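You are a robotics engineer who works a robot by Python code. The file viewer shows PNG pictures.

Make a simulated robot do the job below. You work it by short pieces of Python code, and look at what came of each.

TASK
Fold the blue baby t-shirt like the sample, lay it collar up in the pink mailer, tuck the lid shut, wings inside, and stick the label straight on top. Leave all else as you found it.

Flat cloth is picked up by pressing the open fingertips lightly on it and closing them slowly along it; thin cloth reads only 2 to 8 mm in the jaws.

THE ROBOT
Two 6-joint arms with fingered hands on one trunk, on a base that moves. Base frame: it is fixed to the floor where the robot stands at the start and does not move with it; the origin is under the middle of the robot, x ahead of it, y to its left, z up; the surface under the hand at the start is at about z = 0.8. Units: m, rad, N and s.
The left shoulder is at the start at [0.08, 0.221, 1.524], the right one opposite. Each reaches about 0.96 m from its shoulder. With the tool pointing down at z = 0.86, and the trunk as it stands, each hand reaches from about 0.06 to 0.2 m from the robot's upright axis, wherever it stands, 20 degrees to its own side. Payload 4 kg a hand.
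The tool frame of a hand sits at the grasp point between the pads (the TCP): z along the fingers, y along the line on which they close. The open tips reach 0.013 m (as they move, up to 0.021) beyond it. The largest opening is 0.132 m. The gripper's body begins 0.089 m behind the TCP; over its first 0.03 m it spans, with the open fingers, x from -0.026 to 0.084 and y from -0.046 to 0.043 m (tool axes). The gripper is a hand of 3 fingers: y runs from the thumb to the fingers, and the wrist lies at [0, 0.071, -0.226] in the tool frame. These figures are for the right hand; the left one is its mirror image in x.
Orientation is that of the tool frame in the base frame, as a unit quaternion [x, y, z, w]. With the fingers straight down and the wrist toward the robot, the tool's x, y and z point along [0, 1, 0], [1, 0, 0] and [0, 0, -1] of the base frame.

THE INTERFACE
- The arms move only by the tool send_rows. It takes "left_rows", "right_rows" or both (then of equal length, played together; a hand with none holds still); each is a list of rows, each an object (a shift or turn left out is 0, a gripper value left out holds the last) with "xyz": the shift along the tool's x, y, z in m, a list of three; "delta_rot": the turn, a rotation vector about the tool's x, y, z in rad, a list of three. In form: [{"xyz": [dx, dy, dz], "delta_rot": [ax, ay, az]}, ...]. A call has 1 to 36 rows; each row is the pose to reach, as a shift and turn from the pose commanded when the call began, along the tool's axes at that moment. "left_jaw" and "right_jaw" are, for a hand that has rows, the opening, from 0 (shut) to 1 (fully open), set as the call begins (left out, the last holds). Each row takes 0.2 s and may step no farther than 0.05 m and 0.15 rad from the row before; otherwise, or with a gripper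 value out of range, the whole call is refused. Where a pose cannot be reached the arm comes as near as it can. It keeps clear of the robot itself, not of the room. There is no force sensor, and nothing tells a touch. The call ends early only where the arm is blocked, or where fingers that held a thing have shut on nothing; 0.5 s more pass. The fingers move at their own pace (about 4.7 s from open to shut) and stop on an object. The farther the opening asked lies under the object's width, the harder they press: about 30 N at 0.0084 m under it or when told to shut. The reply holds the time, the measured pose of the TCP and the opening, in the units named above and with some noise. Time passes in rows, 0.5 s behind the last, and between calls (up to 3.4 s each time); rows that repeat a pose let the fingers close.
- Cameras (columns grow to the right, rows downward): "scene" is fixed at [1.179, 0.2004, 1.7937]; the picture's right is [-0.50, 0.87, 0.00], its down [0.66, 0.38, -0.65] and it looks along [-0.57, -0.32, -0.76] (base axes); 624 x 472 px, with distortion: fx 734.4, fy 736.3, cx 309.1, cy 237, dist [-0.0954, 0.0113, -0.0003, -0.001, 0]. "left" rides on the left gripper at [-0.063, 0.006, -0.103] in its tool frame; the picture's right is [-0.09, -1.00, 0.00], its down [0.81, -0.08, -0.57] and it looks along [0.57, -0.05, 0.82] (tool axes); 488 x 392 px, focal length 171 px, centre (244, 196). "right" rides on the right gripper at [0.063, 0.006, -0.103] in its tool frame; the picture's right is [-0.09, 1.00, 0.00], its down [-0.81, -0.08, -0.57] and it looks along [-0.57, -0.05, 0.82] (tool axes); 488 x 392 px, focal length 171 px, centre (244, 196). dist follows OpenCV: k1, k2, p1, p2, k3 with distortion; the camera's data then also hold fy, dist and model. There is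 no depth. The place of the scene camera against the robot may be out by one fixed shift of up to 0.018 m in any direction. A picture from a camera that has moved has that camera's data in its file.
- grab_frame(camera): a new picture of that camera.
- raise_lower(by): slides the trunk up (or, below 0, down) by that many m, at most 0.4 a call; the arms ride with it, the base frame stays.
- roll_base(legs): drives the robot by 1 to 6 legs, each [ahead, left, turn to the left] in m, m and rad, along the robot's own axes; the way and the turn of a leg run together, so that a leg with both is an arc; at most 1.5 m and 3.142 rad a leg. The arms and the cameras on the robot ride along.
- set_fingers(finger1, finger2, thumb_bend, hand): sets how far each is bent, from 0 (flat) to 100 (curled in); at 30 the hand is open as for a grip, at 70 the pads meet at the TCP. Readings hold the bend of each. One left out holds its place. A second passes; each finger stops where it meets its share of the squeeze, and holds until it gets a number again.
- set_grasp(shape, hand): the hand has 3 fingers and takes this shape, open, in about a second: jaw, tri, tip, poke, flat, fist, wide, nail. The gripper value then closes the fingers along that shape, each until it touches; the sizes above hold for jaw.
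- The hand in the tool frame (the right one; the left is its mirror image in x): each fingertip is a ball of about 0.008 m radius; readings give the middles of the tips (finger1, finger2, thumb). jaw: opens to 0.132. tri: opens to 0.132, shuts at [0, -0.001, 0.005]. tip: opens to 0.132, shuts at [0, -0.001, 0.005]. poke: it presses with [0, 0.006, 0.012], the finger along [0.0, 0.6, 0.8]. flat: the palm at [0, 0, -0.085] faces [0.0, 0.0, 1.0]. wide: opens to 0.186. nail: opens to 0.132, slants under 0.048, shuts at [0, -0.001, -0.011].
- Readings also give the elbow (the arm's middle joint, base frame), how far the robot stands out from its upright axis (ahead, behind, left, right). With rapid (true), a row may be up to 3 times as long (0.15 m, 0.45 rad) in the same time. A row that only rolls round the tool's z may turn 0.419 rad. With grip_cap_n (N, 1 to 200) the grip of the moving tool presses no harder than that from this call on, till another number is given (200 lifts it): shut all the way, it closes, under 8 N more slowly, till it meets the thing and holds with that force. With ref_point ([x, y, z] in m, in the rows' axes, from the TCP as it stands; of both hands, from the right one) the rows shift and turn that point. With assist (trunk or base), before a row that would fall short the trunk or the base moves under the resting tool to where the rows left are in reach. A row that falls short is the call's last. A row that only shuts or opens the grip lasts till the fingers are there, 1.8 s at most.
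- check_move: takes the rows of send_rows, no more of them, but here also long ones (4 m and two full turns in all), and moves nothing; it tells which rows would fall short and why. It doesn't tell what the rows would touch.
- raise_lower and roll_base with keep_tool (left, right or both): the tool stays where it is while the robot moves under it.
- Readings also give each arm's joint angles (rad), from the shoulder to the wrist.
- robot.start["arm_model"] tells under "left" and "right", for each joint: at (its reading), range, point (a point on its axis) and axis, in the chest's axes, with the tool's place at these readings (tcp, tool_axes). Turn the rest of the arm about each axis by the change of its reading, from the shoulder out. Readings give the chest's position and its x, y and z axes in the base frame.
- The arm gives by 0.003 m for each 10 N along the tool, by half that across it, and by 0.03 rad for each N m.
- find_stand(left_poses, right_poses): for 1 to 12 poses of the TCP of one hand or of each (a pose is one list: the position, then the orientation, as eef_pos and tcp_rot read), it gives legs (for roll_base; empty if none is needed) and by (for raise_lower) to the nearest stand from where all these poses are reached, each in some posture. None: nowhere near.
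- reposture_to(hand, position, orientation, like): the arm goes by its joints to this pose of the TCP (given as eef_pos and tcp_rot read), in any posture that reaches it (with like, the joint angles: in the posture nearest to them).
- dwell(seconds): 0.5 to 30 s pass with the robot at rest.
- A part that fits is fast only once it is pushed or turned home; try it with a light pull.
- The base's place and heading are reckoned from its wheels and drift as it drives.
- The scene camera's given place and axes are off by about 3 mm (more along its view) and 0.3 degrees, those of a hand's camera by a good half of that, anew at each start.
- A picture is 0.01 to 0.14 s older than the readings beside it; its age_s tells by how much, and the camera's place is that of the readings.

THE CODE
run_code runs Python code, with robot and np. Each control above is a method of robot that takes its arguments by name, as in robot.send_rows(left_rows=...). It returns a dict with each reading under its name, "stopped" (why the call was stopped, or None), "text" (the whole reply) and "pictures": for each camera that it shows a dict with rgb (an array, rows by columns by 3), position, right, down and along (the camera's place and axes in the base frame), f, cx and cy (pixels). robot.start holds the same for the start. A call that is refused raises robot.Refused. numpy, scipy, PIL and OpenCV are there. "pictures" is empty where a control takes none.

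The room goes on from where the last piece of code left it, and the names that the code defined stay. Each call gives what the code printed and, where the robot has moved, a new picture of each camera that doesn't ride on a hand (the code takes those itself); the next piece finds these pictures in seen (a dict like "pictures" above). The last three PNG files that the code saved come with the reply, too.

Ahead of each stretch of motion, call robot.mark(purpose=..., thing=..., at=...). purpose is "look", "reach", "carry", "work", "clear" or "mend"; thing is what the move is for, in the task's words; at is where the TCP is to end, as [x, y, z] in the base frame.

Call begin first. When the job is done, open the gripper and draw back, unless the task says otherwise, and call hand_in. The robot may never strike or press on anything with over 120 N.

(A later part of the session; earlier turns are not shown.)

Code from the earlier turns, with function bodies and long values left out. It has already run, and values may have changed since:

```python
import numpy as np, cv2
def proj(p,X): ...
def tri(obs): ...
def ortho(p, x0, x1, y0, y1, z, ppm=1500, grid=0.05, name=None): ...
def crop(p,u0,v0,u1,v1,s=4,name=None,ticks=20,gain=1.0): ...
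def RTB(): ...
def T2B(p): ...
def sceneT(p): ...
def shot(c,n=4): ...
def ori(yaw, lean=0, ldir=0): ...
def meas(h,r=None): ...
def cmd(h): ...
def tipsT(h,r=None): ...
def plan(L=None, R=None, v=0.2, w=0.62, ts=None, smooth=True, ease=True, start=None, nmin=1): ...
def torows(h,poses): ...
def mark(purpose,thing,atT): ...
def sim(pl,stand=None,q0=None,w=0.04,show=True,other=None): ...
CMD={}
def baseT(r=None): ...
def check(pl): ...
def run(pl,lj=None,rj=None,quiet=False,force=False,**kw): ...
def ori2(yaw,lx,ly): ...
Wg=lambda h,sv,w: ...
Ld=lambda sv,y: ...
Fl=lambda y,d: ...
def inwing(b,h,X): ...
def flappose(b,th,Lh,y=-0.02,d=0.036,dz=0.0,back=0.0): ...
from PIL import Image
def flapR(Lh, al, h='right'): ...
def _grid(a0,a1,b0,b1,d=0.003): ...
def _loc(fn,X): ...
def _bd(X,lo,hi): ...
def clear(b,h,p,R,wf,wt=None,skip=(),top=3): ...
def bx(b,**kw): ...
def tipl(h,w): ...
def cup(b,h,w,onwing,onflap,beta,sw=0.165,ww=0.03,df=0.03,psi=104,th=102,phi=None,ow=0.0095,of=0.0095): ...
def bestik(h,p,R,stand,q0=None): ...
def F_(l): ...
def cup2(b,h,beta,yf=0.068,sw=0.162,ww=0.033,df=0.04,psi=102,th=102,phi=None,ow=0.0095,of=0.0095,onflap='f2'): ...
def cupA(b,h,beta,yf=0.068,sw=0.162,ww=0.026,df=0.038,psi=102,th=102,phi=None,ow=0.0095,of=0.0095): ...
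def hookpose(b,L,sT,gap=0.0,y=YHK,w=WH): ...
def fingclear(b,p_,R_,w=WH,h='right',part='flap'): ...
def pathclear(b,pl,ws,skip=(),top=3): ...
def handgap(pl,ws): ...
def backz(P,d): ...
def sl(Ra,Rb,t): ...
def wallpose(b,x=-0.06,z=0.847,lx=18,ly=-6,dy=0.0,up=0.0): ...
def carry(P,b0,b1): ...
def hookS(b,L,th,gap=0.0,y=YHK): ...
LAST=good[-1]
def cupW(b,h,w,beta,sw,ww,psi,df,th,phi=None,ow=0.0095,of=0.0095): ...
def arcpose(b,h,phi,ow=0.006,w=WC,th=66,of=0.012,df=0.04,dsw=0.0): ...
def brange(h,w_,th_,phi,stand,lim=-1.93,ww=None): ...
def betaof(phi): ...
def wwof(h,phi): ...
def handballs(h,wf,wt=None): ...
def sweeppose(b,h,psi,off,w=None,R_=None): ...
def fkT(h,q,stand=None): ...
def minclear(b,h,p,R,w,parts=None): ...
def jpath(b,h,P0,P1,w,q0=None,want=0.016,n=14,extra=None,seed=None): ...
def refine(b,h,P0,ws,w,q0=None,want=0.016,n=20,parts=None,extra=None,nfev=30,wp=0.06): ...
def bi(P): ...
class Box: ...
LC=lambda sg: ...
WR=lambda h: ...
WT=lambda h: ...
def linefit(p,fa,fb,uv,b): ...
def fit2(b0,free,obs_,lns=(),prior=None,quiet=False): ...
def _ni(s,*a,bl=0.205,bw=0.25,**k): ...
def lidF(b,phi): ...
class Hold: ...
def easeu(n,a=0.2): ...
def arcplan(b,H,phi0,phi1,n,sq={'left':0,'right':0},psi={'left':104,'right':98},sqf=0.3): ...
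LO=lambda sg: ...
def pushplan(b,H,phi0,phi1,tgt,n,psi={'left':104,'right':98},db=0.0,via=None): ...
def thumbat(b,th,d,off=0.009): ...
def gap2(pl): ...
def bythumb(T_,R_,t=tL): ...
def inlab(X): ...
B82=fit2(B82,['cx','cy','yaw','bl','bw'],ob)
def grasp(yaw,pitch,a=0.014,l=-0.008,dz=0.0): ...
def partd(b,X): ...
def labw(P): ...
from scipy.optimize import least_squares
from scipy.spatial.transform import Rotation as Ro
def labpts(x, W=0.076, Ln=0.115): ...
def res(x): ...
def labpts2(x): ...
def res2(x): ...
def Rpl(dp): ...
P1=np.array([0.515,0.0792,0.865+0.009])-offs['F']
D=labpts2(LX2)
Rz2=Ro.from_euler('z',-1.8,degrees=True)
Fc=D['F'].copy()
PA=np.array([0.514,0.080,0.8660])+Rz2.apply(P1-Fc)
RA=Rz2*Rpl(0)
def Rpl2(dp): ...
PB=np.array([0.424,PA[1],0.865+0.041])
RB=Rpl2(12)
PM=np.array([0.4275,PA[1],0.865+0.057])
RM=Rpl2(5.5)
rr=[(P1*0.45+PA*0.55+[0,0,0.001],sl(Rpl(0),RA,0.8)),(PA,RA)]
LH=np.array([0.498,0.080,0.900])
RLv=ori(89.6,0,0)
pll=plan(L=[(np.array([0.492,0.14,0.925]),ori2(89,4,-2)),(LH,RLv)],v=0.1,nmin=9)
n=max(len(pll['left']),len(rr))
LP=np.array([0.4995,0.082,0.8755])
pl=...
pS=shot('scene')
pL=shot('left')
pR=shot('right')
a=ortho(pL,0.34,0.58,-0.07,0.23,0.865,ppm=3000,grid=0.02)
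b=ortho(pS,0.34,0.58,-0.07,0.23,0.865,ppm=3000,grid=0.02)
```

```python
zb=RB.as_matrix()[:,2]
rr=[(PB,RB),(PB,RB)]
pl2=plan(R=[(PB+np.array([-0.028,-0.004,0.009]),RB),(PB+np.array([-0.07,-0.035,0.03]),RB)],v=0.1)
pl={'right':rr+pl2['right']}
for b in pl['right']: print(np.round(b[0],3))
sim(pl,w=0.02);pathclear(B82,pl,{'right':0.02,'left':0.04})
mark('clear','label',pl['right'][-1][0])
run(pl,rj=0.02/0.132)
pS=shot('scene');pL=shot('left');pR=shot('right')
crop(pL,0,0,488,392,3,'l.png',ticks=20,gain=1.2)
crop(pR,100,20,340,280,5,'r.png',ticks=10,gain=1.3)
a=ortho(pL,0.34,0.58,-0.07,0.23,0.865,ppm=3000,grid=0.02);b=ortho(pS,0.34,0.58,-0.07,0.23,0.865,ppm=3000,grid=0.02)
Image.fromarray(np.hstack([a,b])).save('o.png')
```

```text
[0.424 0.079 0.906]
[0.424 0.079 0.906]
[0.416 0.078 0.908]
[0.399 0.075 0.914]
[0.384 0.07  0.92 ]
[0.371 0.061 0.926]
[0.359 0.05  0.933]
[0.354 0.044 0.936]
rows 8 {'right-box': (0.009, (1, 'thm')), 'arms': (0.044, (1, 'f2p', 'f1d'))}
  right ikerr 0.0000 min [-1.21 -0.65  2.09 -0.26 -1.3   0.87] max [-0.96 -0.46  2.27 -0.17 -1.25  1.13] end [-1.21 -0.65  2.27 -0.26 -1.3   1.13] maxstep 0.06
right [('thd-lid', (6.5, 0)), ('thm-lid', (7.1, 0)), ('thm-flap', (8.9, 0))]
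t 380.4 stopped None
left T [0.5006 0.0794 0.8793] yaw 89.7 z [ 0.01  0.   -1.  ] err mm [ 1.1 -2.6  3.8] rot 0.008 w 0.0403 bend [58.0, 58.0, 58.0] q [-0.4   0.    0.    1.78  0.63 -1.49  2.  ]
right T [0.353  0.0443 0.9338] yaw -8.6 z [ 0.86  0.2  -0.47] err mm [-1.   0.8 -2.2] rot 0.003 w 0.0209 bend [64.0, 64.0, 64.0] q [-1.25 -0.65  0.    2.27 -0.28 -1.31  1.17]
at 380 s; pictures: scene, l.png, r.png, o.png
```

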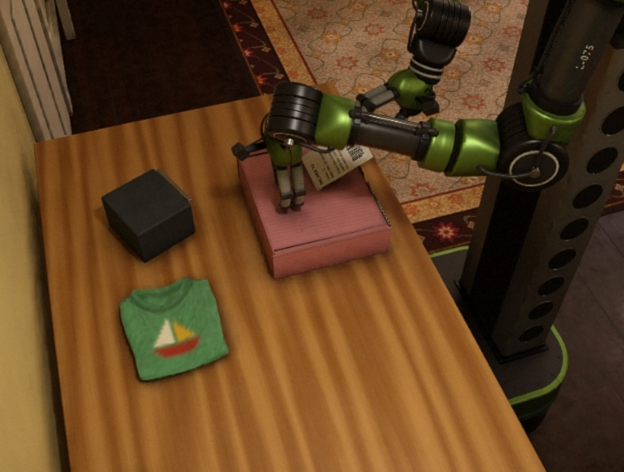

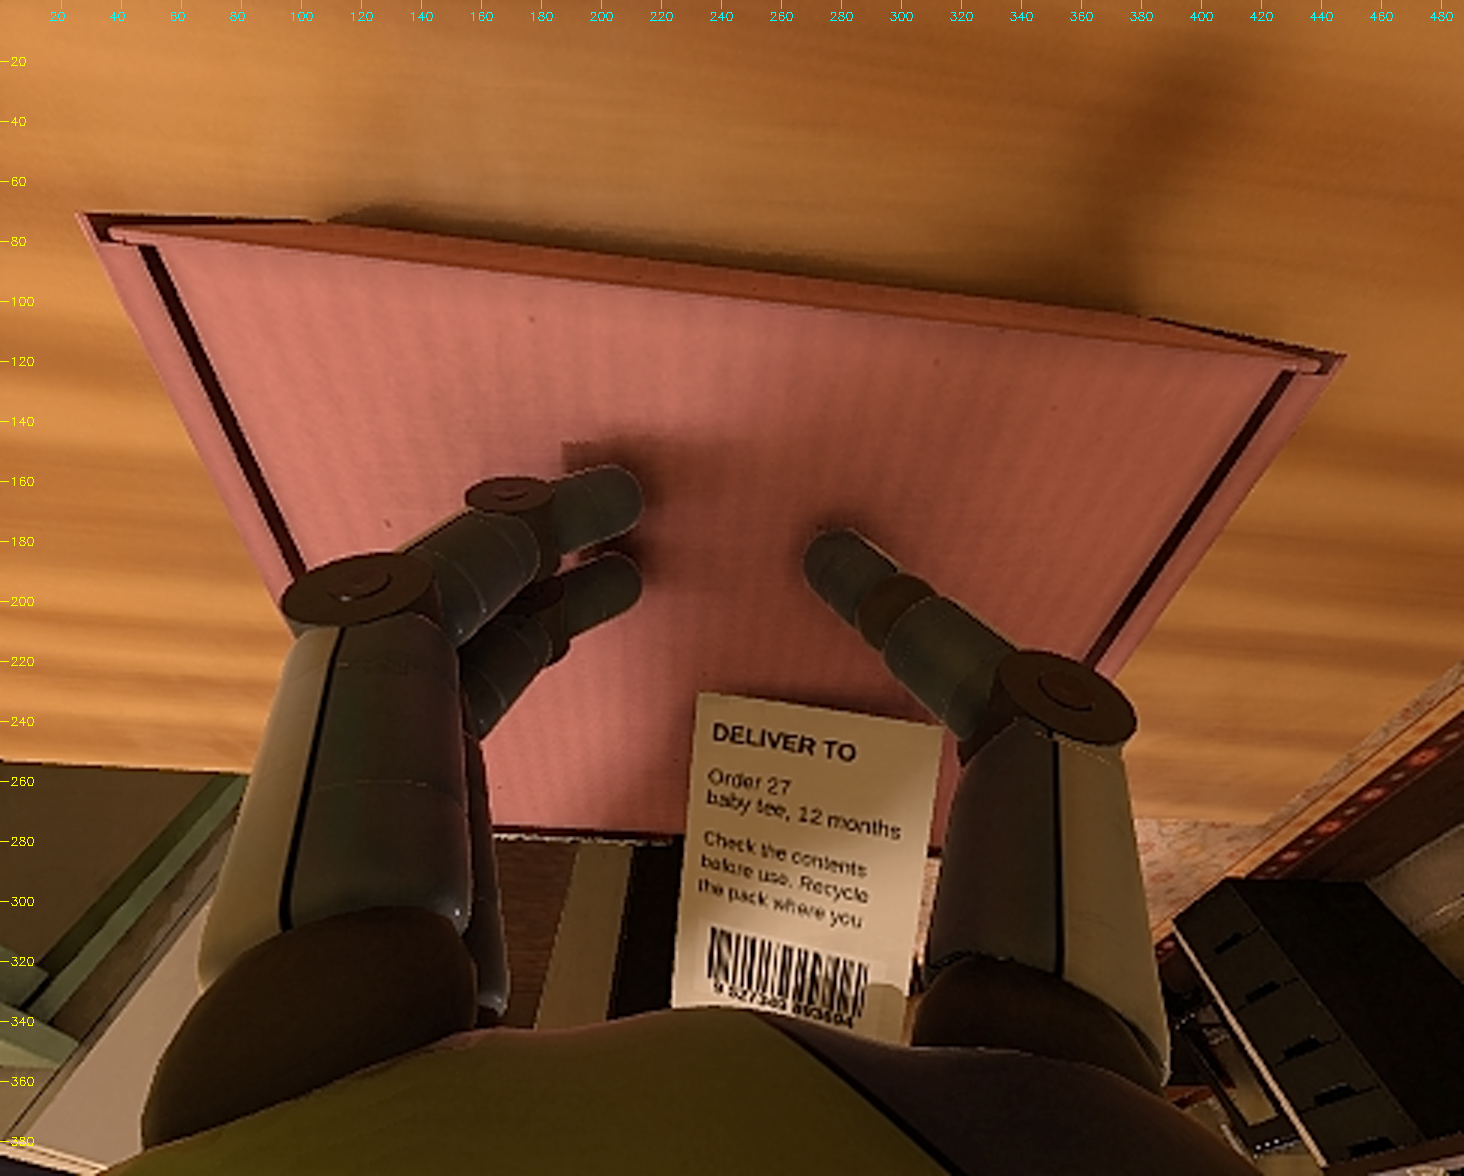

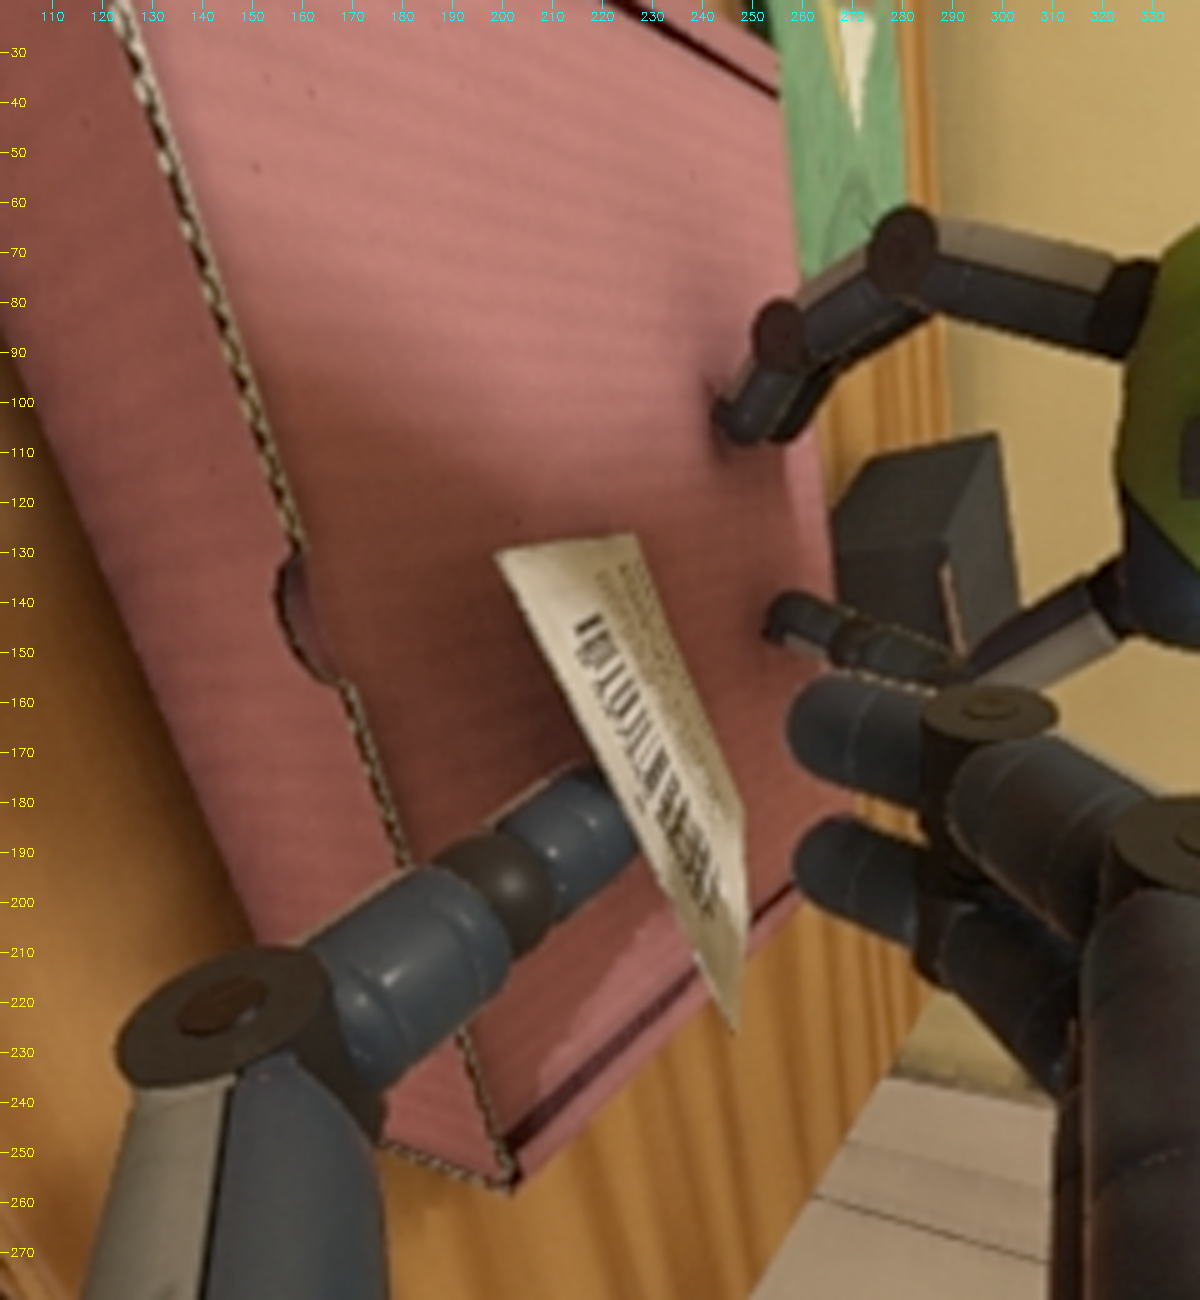

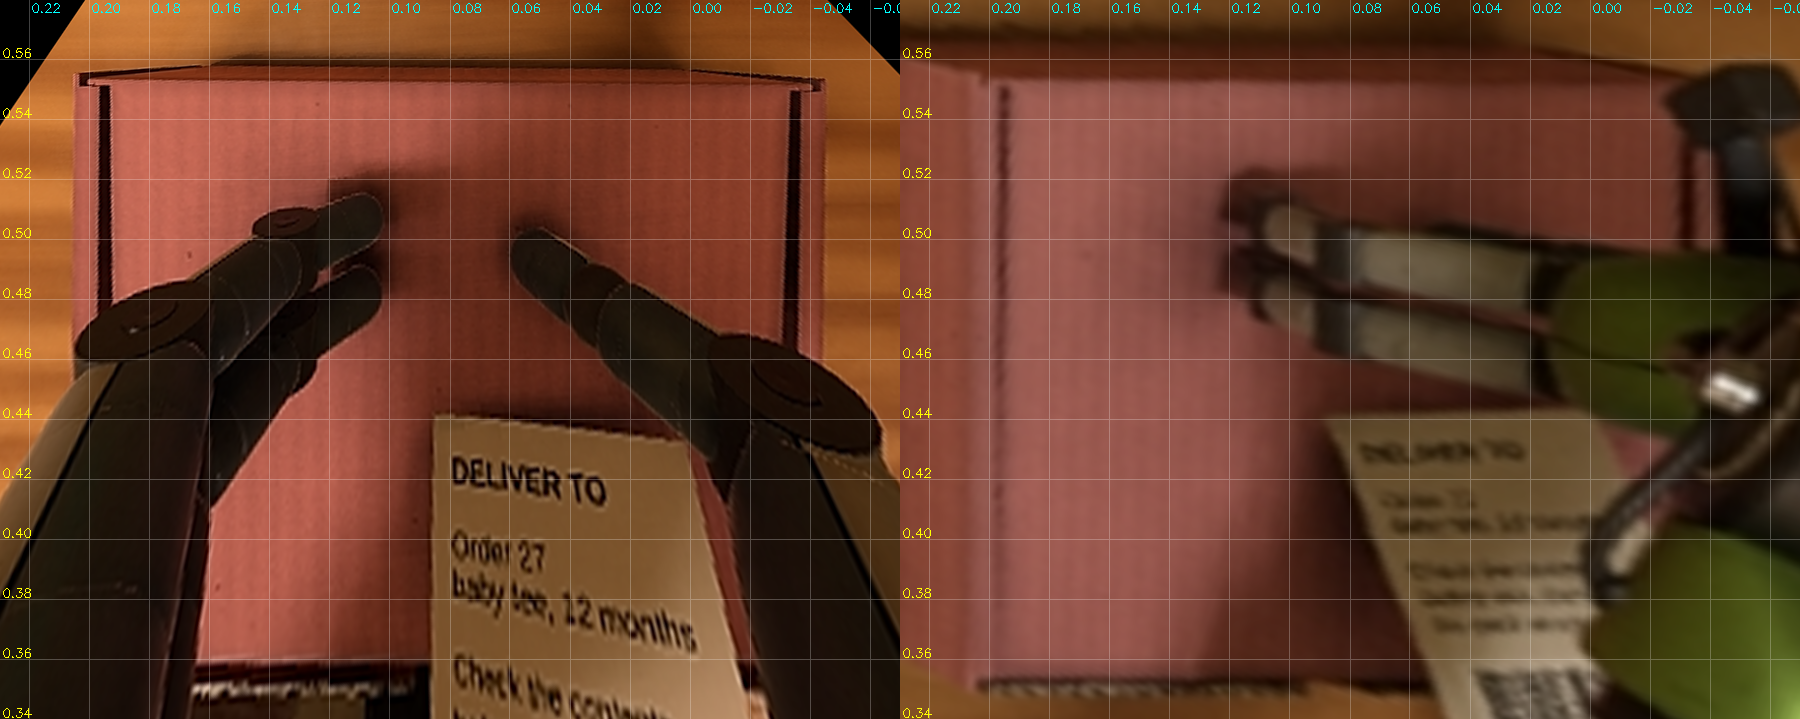

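```python
crop(pS,280,110,400,230,9,'s.png',ticks=10,gain=1.3)
crop(pL,205,215,335,355,8,'l.png',ticks=10,gain=1.3)
crop(pR,180,115,280,240,9,'r.png',ticks=10,gain=1.4)
print(LAST['text'] if 'text' in LAST else LAST.keys())
print(tipsT('right'))
```

```text
t: 380.4
left_eef_pos: [0.4295, -0.2754, 0.8793]
left_tcp_rot: [0.362, 0.932, 0.0, 0.004]
left_width: 0.0403
left_shape: jaw
left_bend: [58.0, 58.0, 58.0]
left_fingertips: [[-0.0113, 0.0272, 0.0056], [0.0126, 0.028, 0.0046], [-0.0004, -0.0281, 0.0039]]
left_joint angles: [-0.396, 0.002, 0.0, 1.782, 0.634, -1.487, 2.005]
left_elbow: [0.331, 0.089, 1.07]
right_eef_pos: [0.2966, -0.2023, 0.9338]
right_tcp_rot: [0.775, 0.365, 0.302, 0.419]
right_width: 0.0209
right_shape: jaw
right_bend: [64.0, 64.0, 64.0]
right_fingertips: [[0.0116, 0.0173, 0.0053], [-0.012, 0.0183, 0.0042], [0.0007, -0.0199, 0.004]]
right_joint angles: [-1.251, -0.653, 0.0, 2.267, -0.278, -1.307, 1.168]
right_elbow: [-0.155, -0.3, 1.124]
right joints allow a turn about the tool's z of: [1.047, -1.222]
trunk travel left (down, up): [-0.697, 0.143]
robot x, y, heading: [0.1062, 0.0169, -0.74]
stands out: [0.52, 0.29, 0.31, 0.48]
chest position: [0.1068, 0.0131, 1.4448]
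chest axes: [[0.7391, -0.6736, -0.0002], [0.6736, 0.7391, 0.0006], [-0.0002, -0.0006, 1.0]]
[[0.36437636 0.05542651 0.94824688]
 [0.36724157 0.03208149 0.94580345]
 [0.34661615 0.04726635 0.91474573]]
at 380 s; pictures: s.png, l.png, r.png
```

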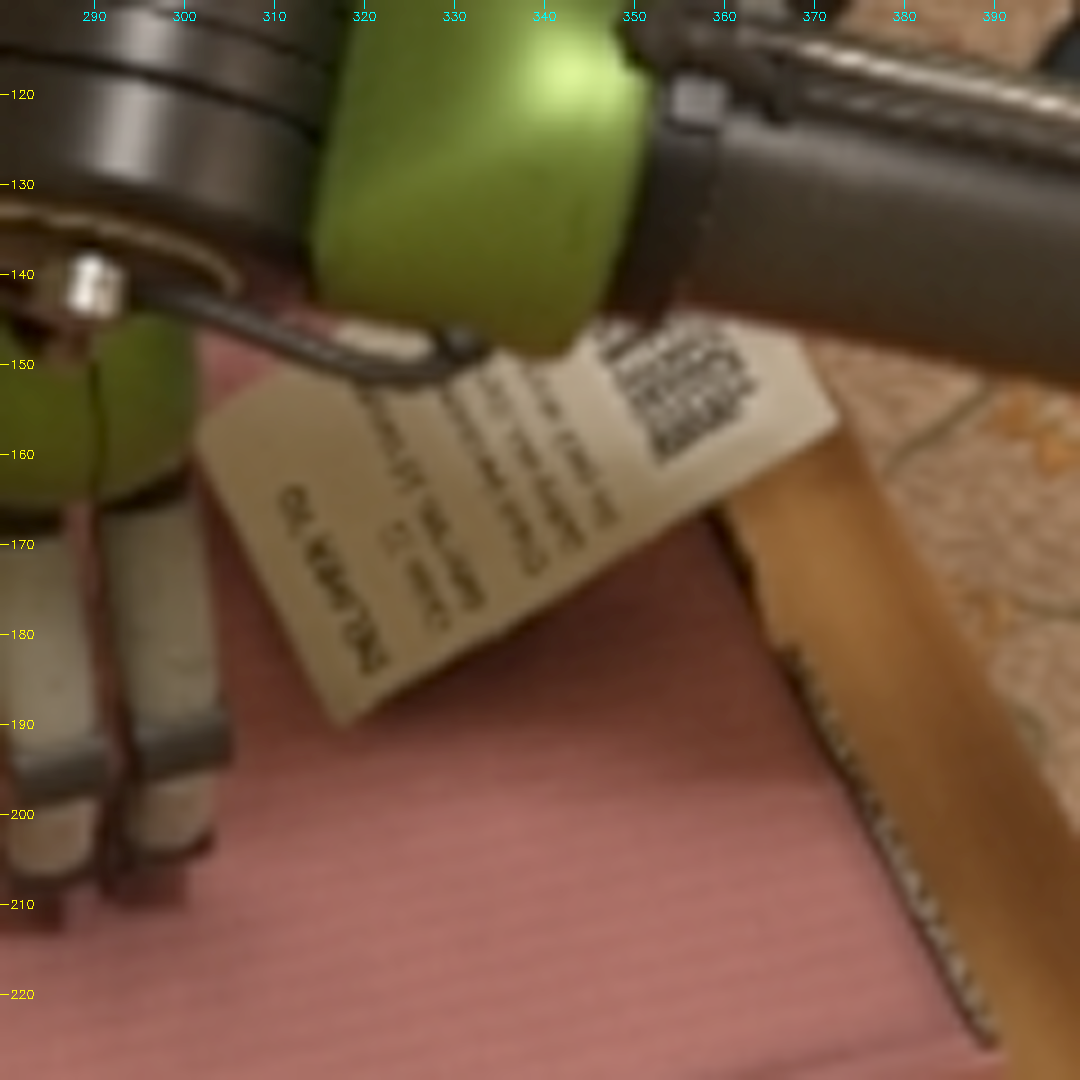

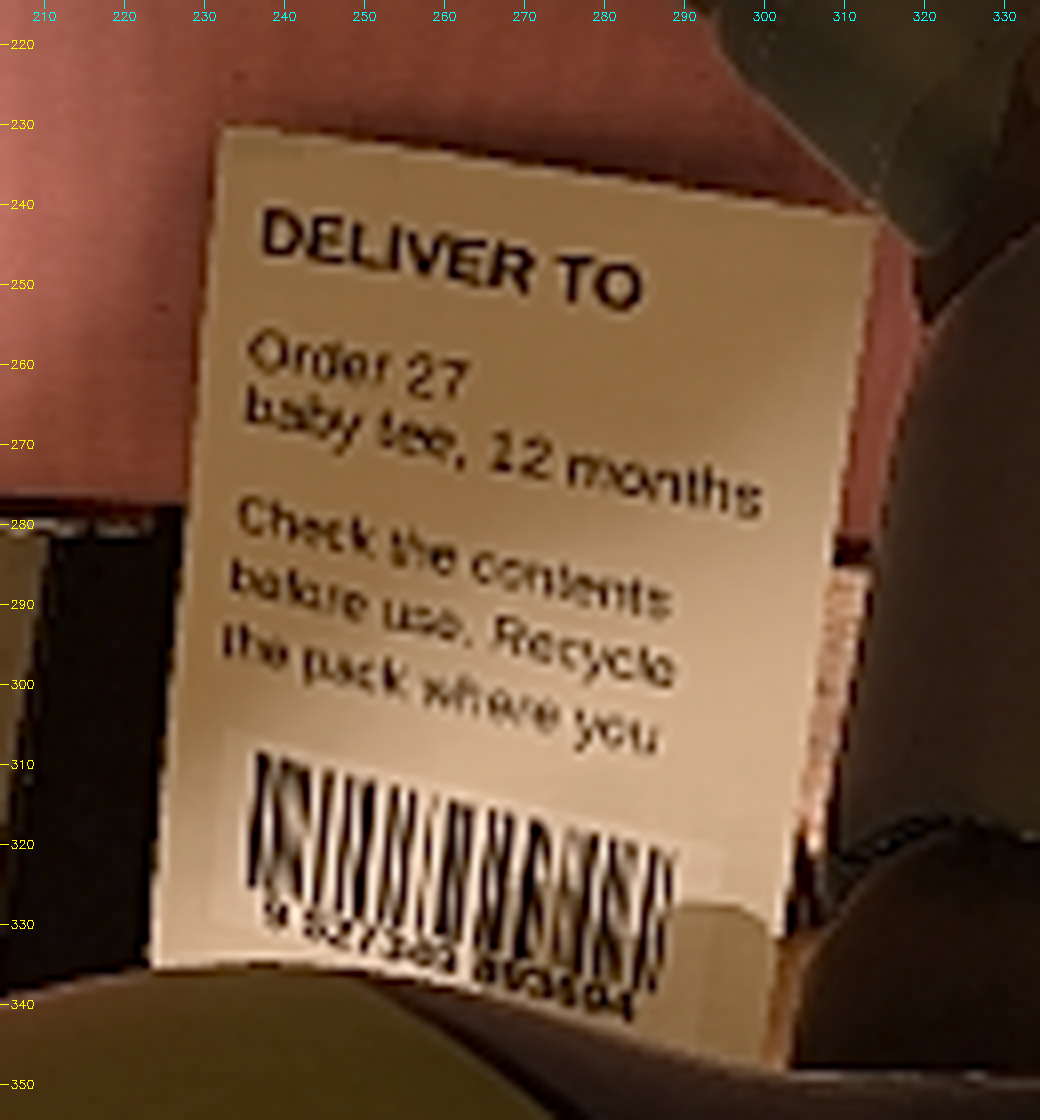

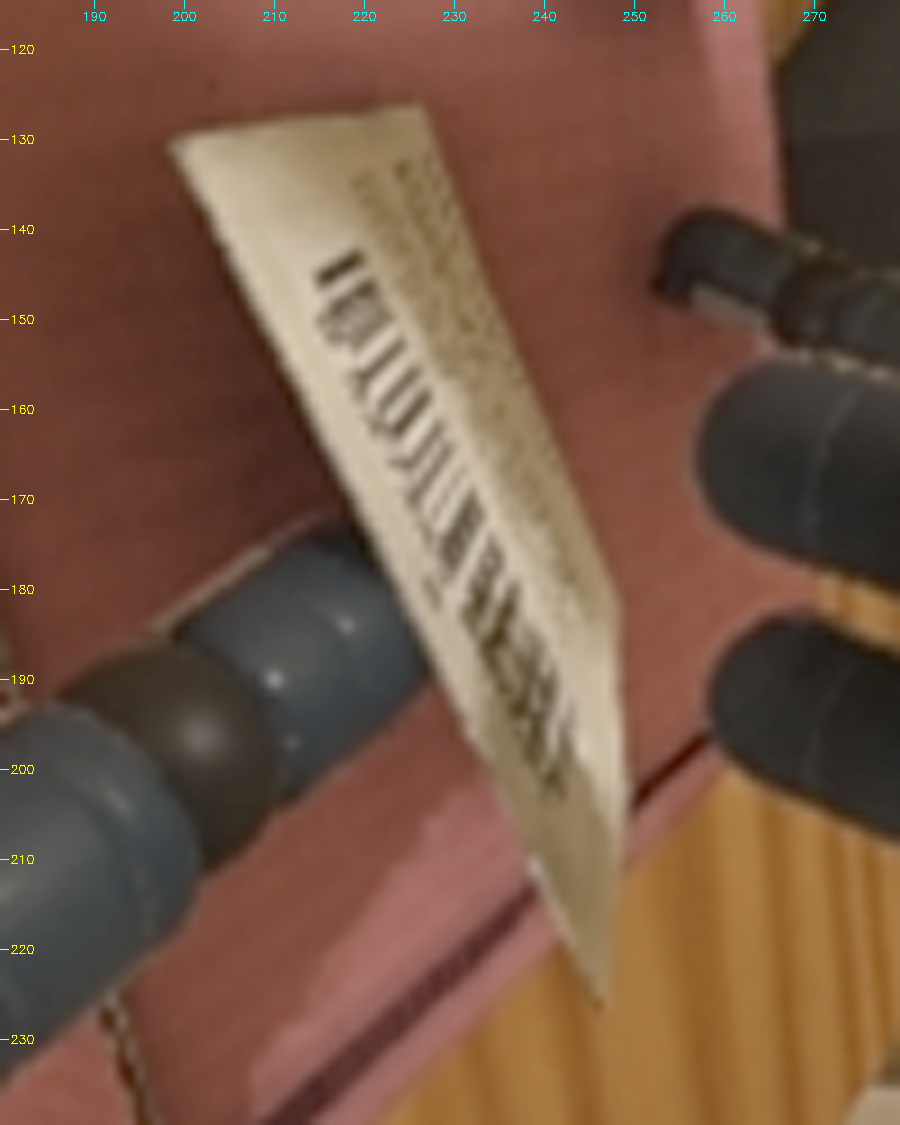

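```python
obs=[(pL,'FL',(232.2,230.3)),(pL,'FR',(314.2,241.8)),
     (pS,'FL',(317.5,190.3)),(pS,'FR',(301,157.5)),(pS,'NL',(373,156.3)),
     (pR,'FL',(226.5,126)),(pR,'NL',(198.2,130.2)),(pR,'NR',(246.2,226.8)),(pR,'FR',(248.5,182))]
for n in ('FL','FR','NL'):
    print(n,tri([(p,uv) for p,m,uv in obs if m==n]))
def labR(x):
    R_=Ro.from_euler('ZYX',x[3:6],degrees=True);W,Ln=0.077,x[6]
    d={}
    for nm,c in (('N',0),('F',Ln)):
        for sd,s_ in (('L',.5),('R',-.5),('',0)): d[nm+sd]=x[:3]+R_.apply([c,s_*W,0])
    d['R_']=R_
    return d
def res3(x):
    d=labR(x);r=[]
    for p,n,uv in obs: r+=list(proj(p,d[n])[0]-uv)
    return np.array(r)
s=least_squares(res3,[0.34,0.047,0.925,0,25,-10,0.112],x_scale=[.001]*3+[1]*3+[.001])
print(np.round(s.x,4),np.round(res3(s.x),1));D=labR(s.x)
for k in D:
    if k!='R_': print(k,np.round(D[k],4))
th=tipsT('right')[2];print('thumb in label frame',D['R_'].inv().apply(th-D['N']))
pm,Rm_=meas('right');print('label axes in tool',np.round((Rm_.inv()*D['R_']).as_matrix(),3))
```

```text
FL (array([0.44021791, 0.08509279, 0.86356072]), array([0.0002, 0.0017, 0.0018]))
FR (array([0.446613  , 0.01055922, 0.8774012 ]), array([0.0001, 0.0019, 0.0018]))
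NL (array([0.33975463, 0.08544772, 0.91552376]), array([0.0011, 0.0011]))
[  0.3455   0.0475   0.9228   0.1595  28.0189 -12.9463   0.1111] [ 0.   0.2  0.9 -0.  -0.1 -0.6 -1.1 -1.3 -1.4 -0.3 -1.9 -1.2  0.1 -0.7 -0.4  0.9 -0.1 -0.9]
NL [0.3414 0.0851 0.9152]
NR [0.3497 0.01   0.9304]
N [0.3455 0.0475 0.9228]
FL [0.4394 0.0853 0.863 ]
FR [0.4477 0.0103 0.8782]
F [0.4436 0.0478 0.8706]
thumb in label frame [ 0.00476341  0.00120763 -0.00649221]
label axes in tool [[-0.198  0.935  0.295]
 [ 0.023 -0.297  0.955]
 [ 0.98   0.196  0.038]]
at 380 s; pictures: none, as the robot has not moved
```

```python
pR0=pR;pS0=pS;pL0=pL
LH2=np.array([0.498,0.082,0.925])
pl=plan(L=[(LH2,RLv)],v=0.08)
mark('mend','label',LH2)
run(pl)
pS=shot('scene');pL=shot('left');pR=shot('right')
crop(pL,120,60,420,350,4,'l.png',ticks=20,gain=1.3)
a=crop(pR0,180,115,280,240,8,None,ticks=10,gain=1.4);b=crop(pR,180,115,280,240,8,None,ticks=10,gain=1.4)
Image.fromarray(np.hstack([a,b])).save('r.png')
crop(pS,280,110,400,230,8,'s.png',ticks=10,gain=1.3)
```

```text
t 382.0 stopped None
left T [0.499  0.0802 0.9245] yaw 89.7 z [ 0.  0. -1.] err mm [ 1.  -1.8 -0.5] rot 0.002 w 0.0396 bend [57.0, 58.0, 58.0] q [-0.39  0.02  0.    1.9   0.64 -1.6   2.09]
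right T [0.3536 0.045  0.9343] yaw -8.5 z [ 0.86  0.2  -0.47] err mm [-0.4  1.5 -1.7] rot 0.001 w 0.0209 bend [64.0, 64.0, 64.0] q [-1.25 -0.65  0.    2.27 -0.28 -1.31  1.17]
at 382 s; pictures: scene, l.png, r.png, s.png
```

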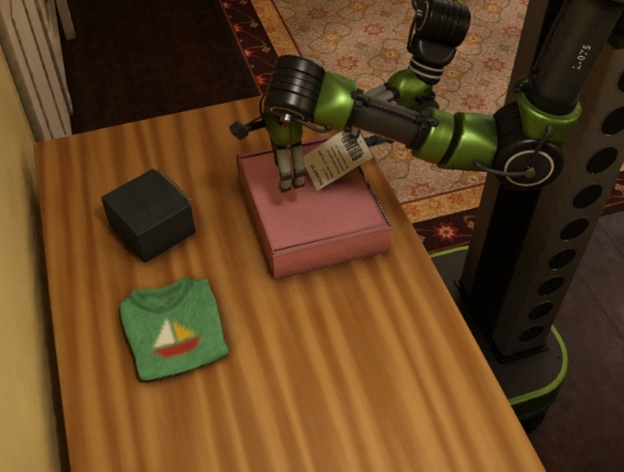

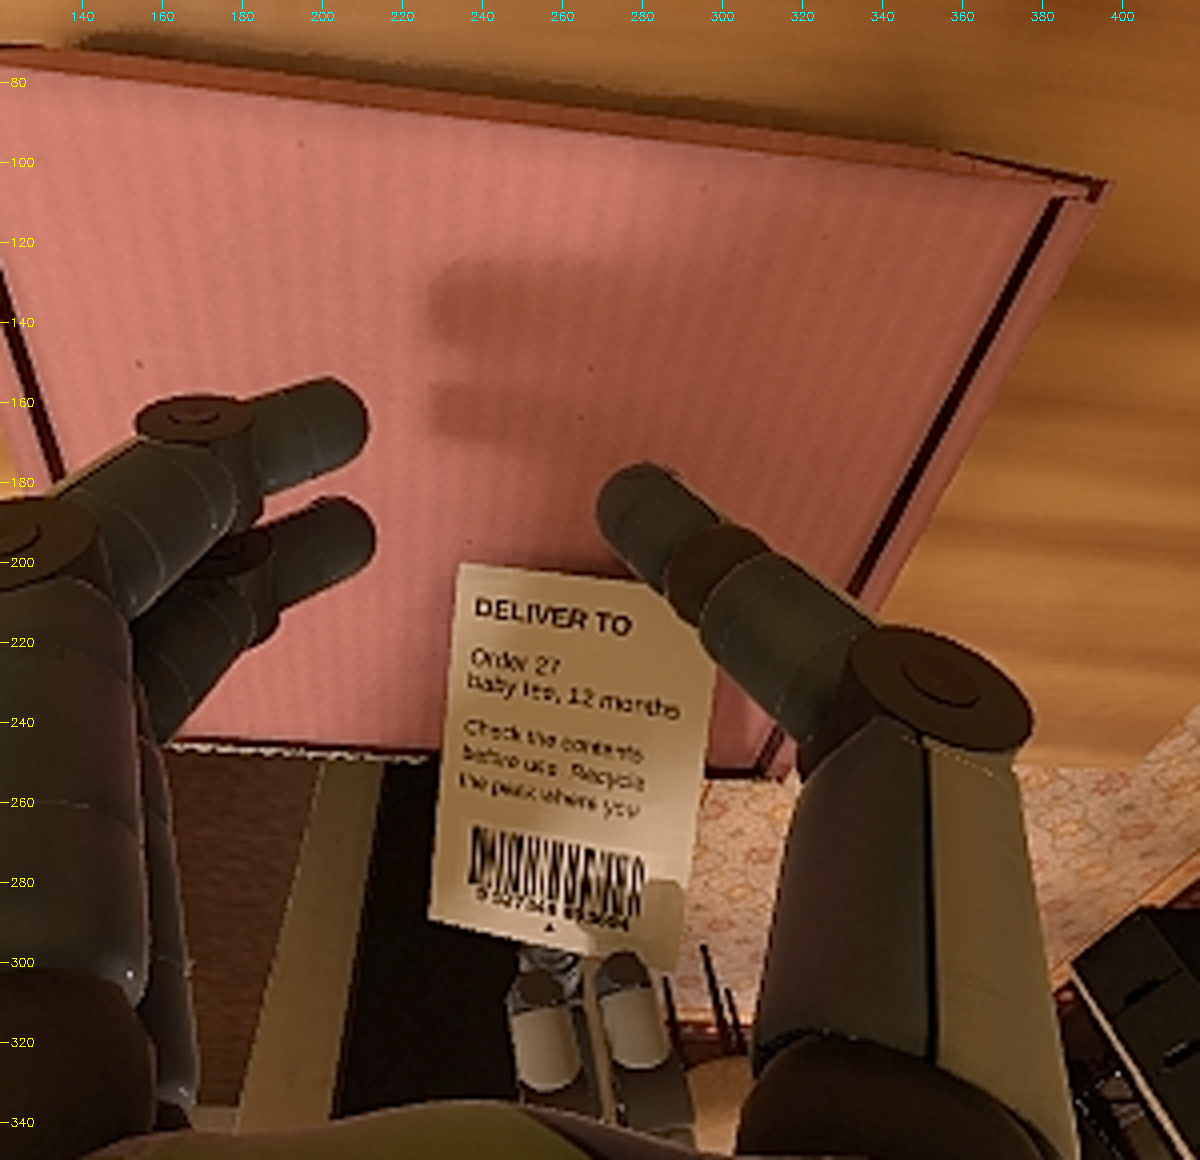

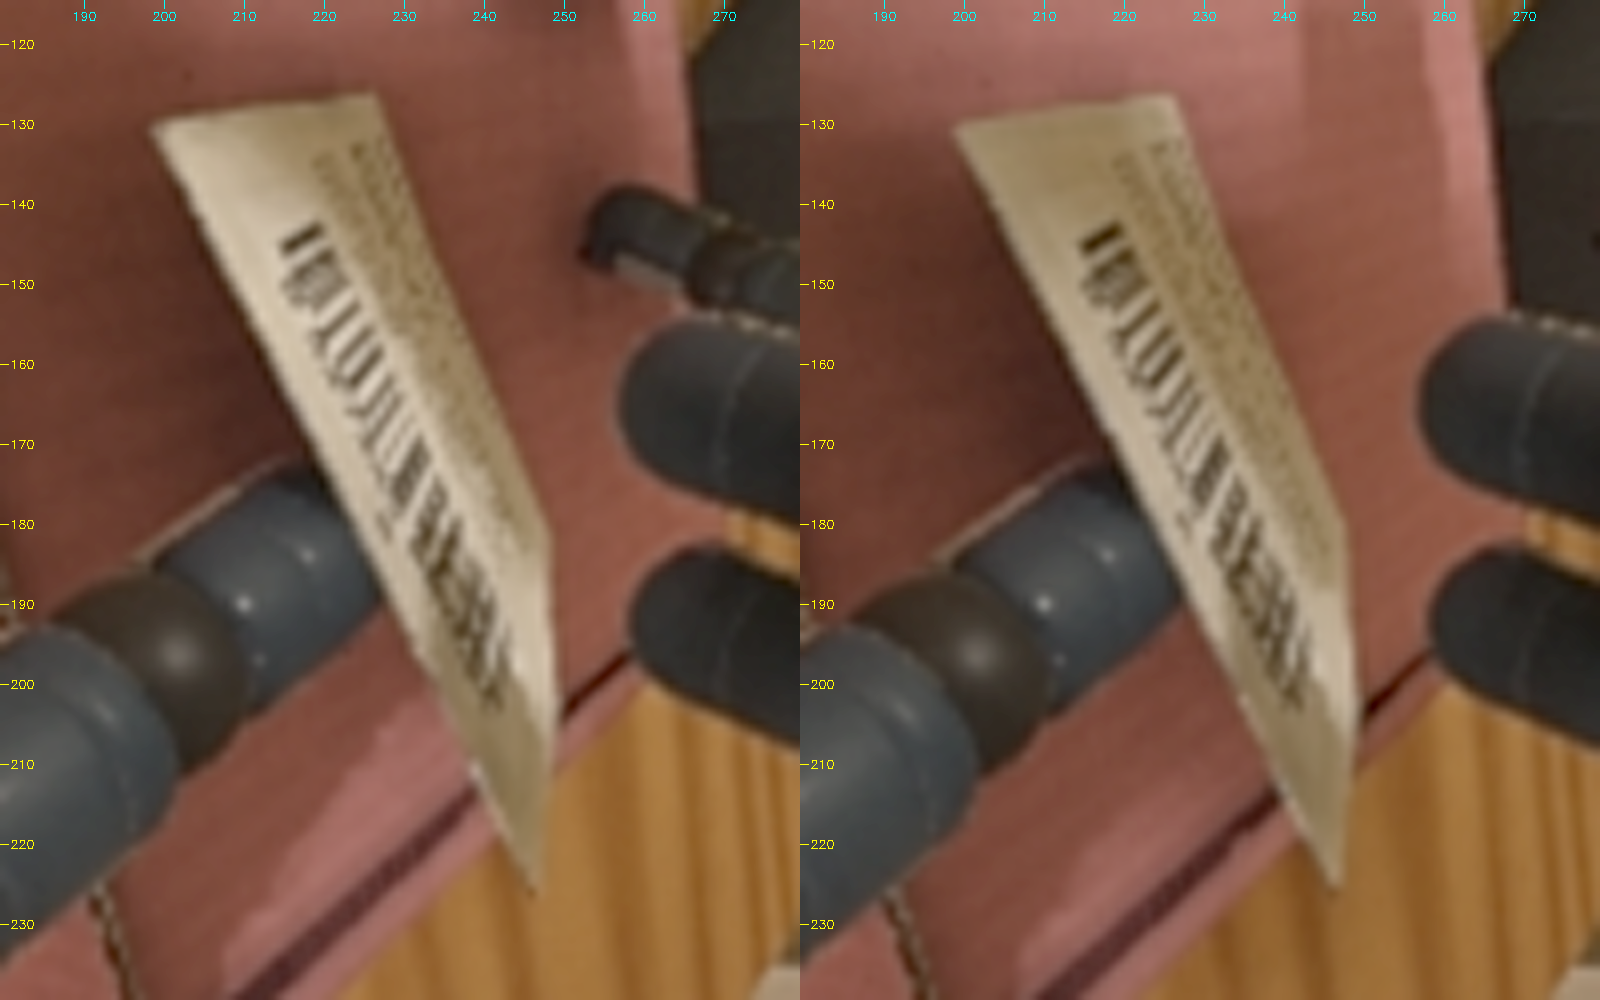

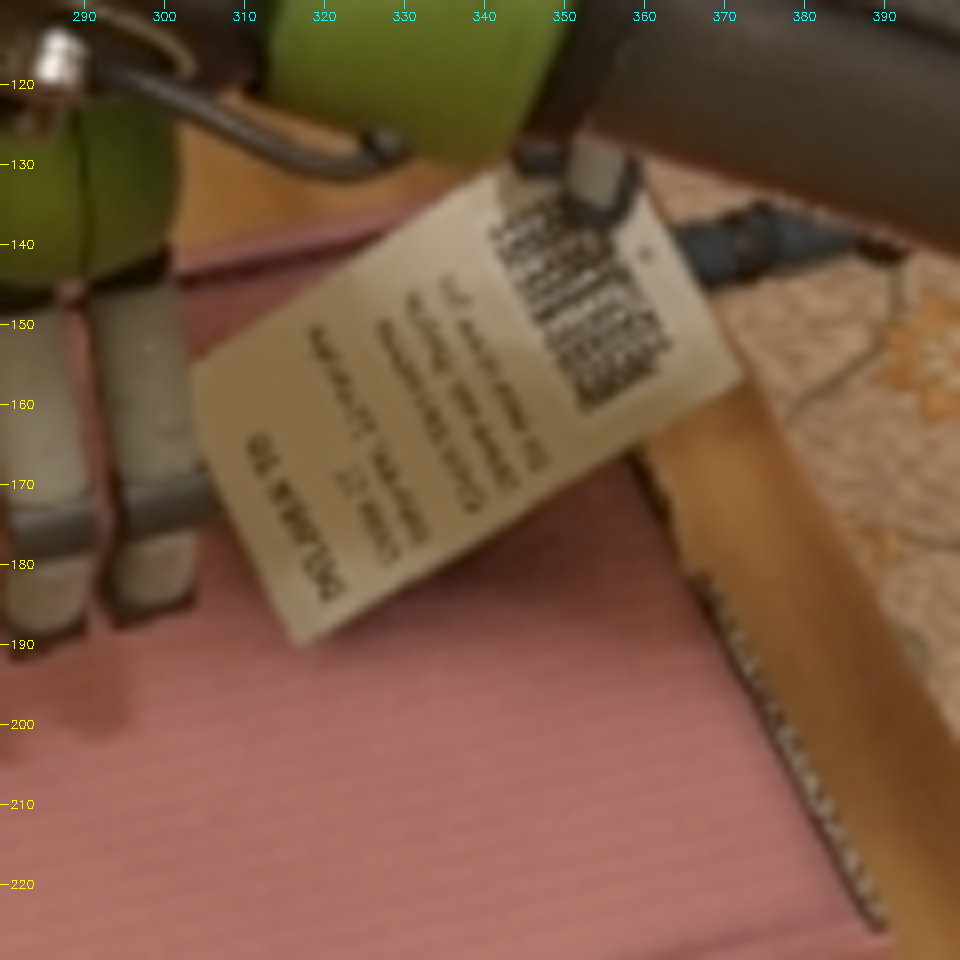

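```python
p0,R0=cmd('right')
ax=D['R_'].apply([1,0,0])
Rfix=Ro.from_euler('z',-0.6,degrees=True)*Ro.from_rotvec(ax*np.radians(12.9))
TH=np.array([0.0,-0.0195,0.004])   # thumb tip centre in the tool frame
th0=p0+R0.apply(TH)
def poseTh(th,R_): return (np.array(th)-R_.apply(TH),R_)
R1=Rfix*R0
th1=th0+[0.022,0.012,0.024]
way=[poseTh(th0+[0.003,0.002,0.013],sl(R0,R1,0.45)),poseTh(th1,R1)]
pl=plan(R=way,v=0.05,w=0.3)
for b in pl['right']: print(np.round(b[0],3))
sim(pl,w=0.02);pathclear(B82,pl,{'right':0.02,'left':0.04});print(check(pl))
print(th0,R1.as_matrix().round(3))
for dp in (0,10,20,30,45):
    Rr=Ro.from_euler('y',dp,degrees=True)*R1
    for h in (0.012,0.018,0.024):
        p,_=poseTh([0.405,0.081,0.865+h],Rr)
        print(dp,h,[(n,float(v)) for n,v in clear(B82,'right',p,Rr,0.02,top=2)],end=' | ')
    print(robot.check_move(right_rows=torows('right',[(p,Rr)]))['text'][:60])
```

```text
Traceback (most recent call last):
  File "code233", line 10, in <module>
    pl=plan(R=way,v=0.05,w=0.3)
ValueError: setting an array element with a sequence. The requested array has an inhomogeneous shape after 2 dimensions. The detected shape was (3, 3) + inhomogeneous part.
at 382 s; pictures: none, as the robot has not moved
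```

```python
import types
for n,f in list(globals().items()):
    if isinstance(f,types.FunctionType):
        names=set(f.__code__.co_names)
        for c in f.__code__.co_consts:
            if isinstance(c,types.CodeType): names|=set(c.co_names)
        hit=names&{'TH','D','ax','th','th0','th1','R0','R1','p0','way','obs','s','a','b','n','rr','zb','LH','LP','PA','PB','PM','RA','RB','RM','P1','Fc','LX','offs','x0','P','dd','pm','Rm_','res','Rz2','Rr','h','z','k','f','dp','Rfix','Rlev'}
        if hit: print(n,hit)
Rt=CMD['right'][1]*RB.inv();print(np.round(Rt.as_rotvec(),8),np.degrees(Rt.as_rotvec()[2]))
print(CMD['left'][0],LH2)
```

```text
res {'obs'}
RTB {'TH'}
sceneT {'TH'}
baseT {'TH'}
_oi {'th'}
pushplan {'a'}
res2 {'obs'}
Rpl {'R0', 'Rlev'}
Rpl2 {'RA'}
res3 {'obs'}
poseTh {'TH'}
[ 0.          0.         -0.73616747] -42.179289191211055
[ 0.42936619 -0.27173203  0.925     ] [0.498 0.082 0.925]
at 382 s; pictures: none, as the robot has not moved
```

```python
TH=float(Rt.as_rotvec()[2])
print(T2B(LH2)-CMD['left'][0],(RTB()*Rt.inv()).magnitude())
assert np.abs(T2B(LH2)-CMD['left'][0]).max()<1e-6
TPO=np.array([0.0,-0.0195,0.004])
def poseTh(th_,R_): return (np.array(th_)-R_.apply(TPO),R_)
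p0,R0=cmd('right');th0=p0+R0.apply(TPO);R1=Rfix*R0
th1=th0+[0.022,0.012,0.024]
way=[poseTh(th0+[0.003,0.002,0.013],sl(R0,R1,0.45)),poseTh(th1,R1)]
pl=plan(R=way,v=0.05,w=0.3)
for b_ in pl['right']: print(np.round(b_[0],3))
sim(pl,w=0.02);pathclear(B82,pl,{'right':0.02,'left':0.04});print(check(pl))
print(p0,th0,R1.as_matrix().round(3))
for dp in (0,10,20,30,45):
    Rr=Ro.from_euler('y',dp,degrees=True)*R1
    for hh in (0.012,0.018,0.024):
        pp_,_=poseTh([0.405,0.081,0.865+hh],Rr)
        print(dp,hh,[(n_,float(v_)) for n_,v_ in clear(B82,'right',pp_,Rr,0.02,top=2)],end=' | ')
    print(robot.check_move(right_rows=torows('right',[(pp_,Rr)]))['text'][:60])
```

```text
[-0.00085828 -0.00132575  0.        ] 0.003129186699870464
Traceback (most recent call last):
  File "code235", line 3, in <module>
    assert np.abs(T2B(LH2)-CMD['left'][0]).max()<1e-6
           ^^^^^^^^^^^^^^^^^^^^^^^^^^^^^^^^^^^^^^^^^^
AssertionError
at 382 s; pictures: none, as the robot has not moved
```

```python
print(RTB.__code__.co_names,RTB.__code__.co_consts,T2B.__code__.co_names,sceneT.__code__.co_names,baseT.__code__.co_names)
TH+=float((Rt*RTB().inv()).as_rotvec()[2])
print(TH,np.degrees(TH),T2B(LH2)-CMD['left'][0],(RTB()*Rt.inv()).magnitude())
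print(cmd('right')[0],cmd('left')[0])
```

```text
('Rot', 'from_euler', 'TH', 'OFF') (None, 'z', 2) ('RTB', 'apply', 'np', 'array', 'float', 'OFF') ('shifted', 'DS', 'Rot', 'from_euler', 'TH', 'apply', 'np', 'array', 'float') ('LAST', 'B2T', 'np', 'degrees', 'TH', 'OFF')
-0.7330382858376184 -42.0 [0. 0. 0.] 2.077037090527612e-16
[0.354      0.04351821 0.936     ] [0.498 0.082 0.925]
at 382 s; pictures: none, as the robot has not moved
```

```python
TPO=np.array([0.0,-0.0195,0.004])
def poseTh(th_,R_): return (np.array(th_)-R_.apply(TPO),R_)
p0,R0=cmd('right');th0=p0+R0.apply(TPO);R1=Rfix*R0
th1=th0+[0.022,0.012,0.024]
way=[poseTh(th0+[0.003,0.002,0.013],sl(R0,R1,0.45)),poseTh(th1,R1)]
pl=plan(R=way,v=0.05,w=0.3)
for b_ in pl['right']: print(np.round(b_[0],3))
sim(pl,w=0.02);pathclear(B82,pl,{'right':0.02,'left':0.04});print(check(pl))
print(p0,th0,R1.as_matrix().round(3))
for dp in (0,10,20,30,45):
    Rr=Ro.from_euler('y',dp,degrees=True)*R1
    for hh in (0.012,0.018,0.024):
        pp_,_=poseTh([0.405,0.081,0.865+hh],Rr)
        print(dp,hh,[(n_,float(v_)) for n_,v_ in clear(B82,'right',pp_,Rr,0.02,top=2)],end=' | ')
    print(robot.check_move(right_rows=torows('right',[(pp_,Rr)]))['text'][:60])
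```

```text
[0.354 0.044 0.939]
[0.356 0.044 0.946]
[0.358 0.044 0.951]
[0.365 0.046 0.955]
[0.372 0.05  0.958]
[0.375 0.051 0.959]
rows 6 {'right-box': (0.048, (0, 'thd'))}
  right ikerr 0.0000 min [-1.21 -0.67  2.28 -0.26 -1.29  1.14] max [-1.11 -0.65  2.31 -0.2  -1.17  1.19] end [-1.11 -0.65  2.31 -0.2  -1.17  1.18] maxstep 0.03
right [('thd-flap', (47.5, 0)), ('thtip-flap', (48.0, 0)), ('thd-lid', (48.0, 0))]
True
[0.354      0.04351821 0.936     ] [0.34786661 0.04574324 0.9171936 ] [[-0.028  0.469  0.883]
 [ 0.936 -0.299  0.189]
 [ 0.352  0.831 -0.43 ]]
0 0.012 [('thd-lid', -3.9), ('thm-lid', -3.4)] | 0 0.018 [('thd-lid', 2.1), ('thm-lid', 2.5)] | 0 0.024 [('thd-lid', 8.1), ('thm-lid', 8.5)] | every row is in reach
right fingertips at the last pose, as 
10 0.012 [('thd-lid', 0.3), ('thm-lid', 2.1)] | 10 0.018 [('thd-lid', 6.3), ('thm-lid', 8.1)] | 10 0.024 [('thd-lid', 12.3), ('thm-lid', 14.1)] | every row is in reach
right fingertips at the last pose, as 
20 0.012 [('thtip-lid', 3.1), ('thd-lid', 3.6)] | 20 0.018 [('thtip-lid', 9.1), ('thd-lid', 9.6)] | 20 0.024 [('thtip-lid', 15.1), ('thd-lid', 15.5)] | every row is in reach
right fingertips at the last pose, as 
30 0.012 [('thtip-lid', 2.8), ('thd-lid', 4.7)] | 30 0.018 [('thtip-lid', 8.8), ('thd-lid', 10.7)] | 30 0.024 [('thtip-lid', 14.7), ('thd-lid', 16.7)] | every row is in reach
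right fingertips at the last pose, as 
45 0.012 [('thtip-lid', 2.4), ('thd-lid', 6.2)] | 45 0.018 [('thtip-lid', 8.3), ('thd-lid', 12.2)] | 45 0.024 [('thtip-lid', 14.3), ('thd-lid', 18.2)] | every row is in reach
right fingertips at the last pose, as
at 382 s; pictures: scene
```

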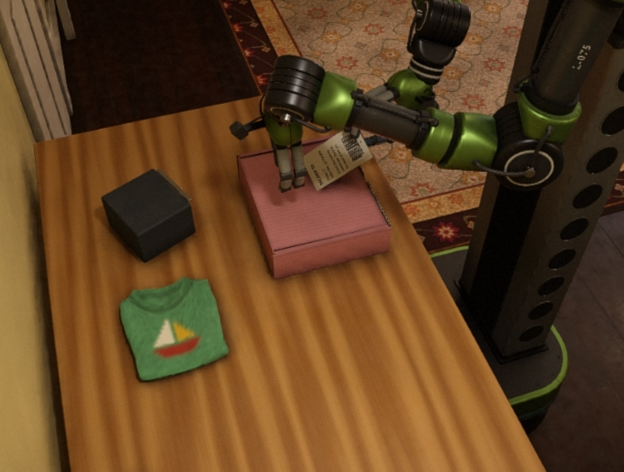

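```python
th1=th0+[0.022,0.008,0.024]
way=[poseTh(th0+[0.009,0.002,0.013],sl(R0,R1,0.5)),poseTh(th1,R1)]
pl=plan(R=way,v=0.05,w=0.3)
mark('mend','label',way[-1][0])
run(pl)
pS=shot('scene');pL=shot('left');pR=shot('right')
crop(pL,170,120,350,350,5,'l.png',ticks=10,gain=1.3)
crop(pR,160,90,290,250,7,'r.png',ticks=10,gain=1.4)
crop(pS,280,100,400,220,8,'s.png',ticks=10,gain=1.3)
```

```text
t 383.3 stopped None
left T [0.499  0.0802 0.9245] yaw 89.7 z [ 0.  0. -1.] err mm [ 1.  -1.8 -0.5] rot 0.002 w 0.0396 bend [57.0, 58.0, 58.0] q [-0.39  0.02  0.    1.9   0.64 -1.6   2.09]
right T [0.3747 0.0482 0.9577] yaw -32.5 z [ 0.88  0.19 -0.43] err mm [-0.8  1.  -1.4] rot 0.003 w 0.0209 bend [64.0, 64.0, 64.0] q [-1.13 -0.66  0.    2.31 -0.21 -1.16  1.21]
at 383 s; pictures: scene, l.png, r.png, s.png
```

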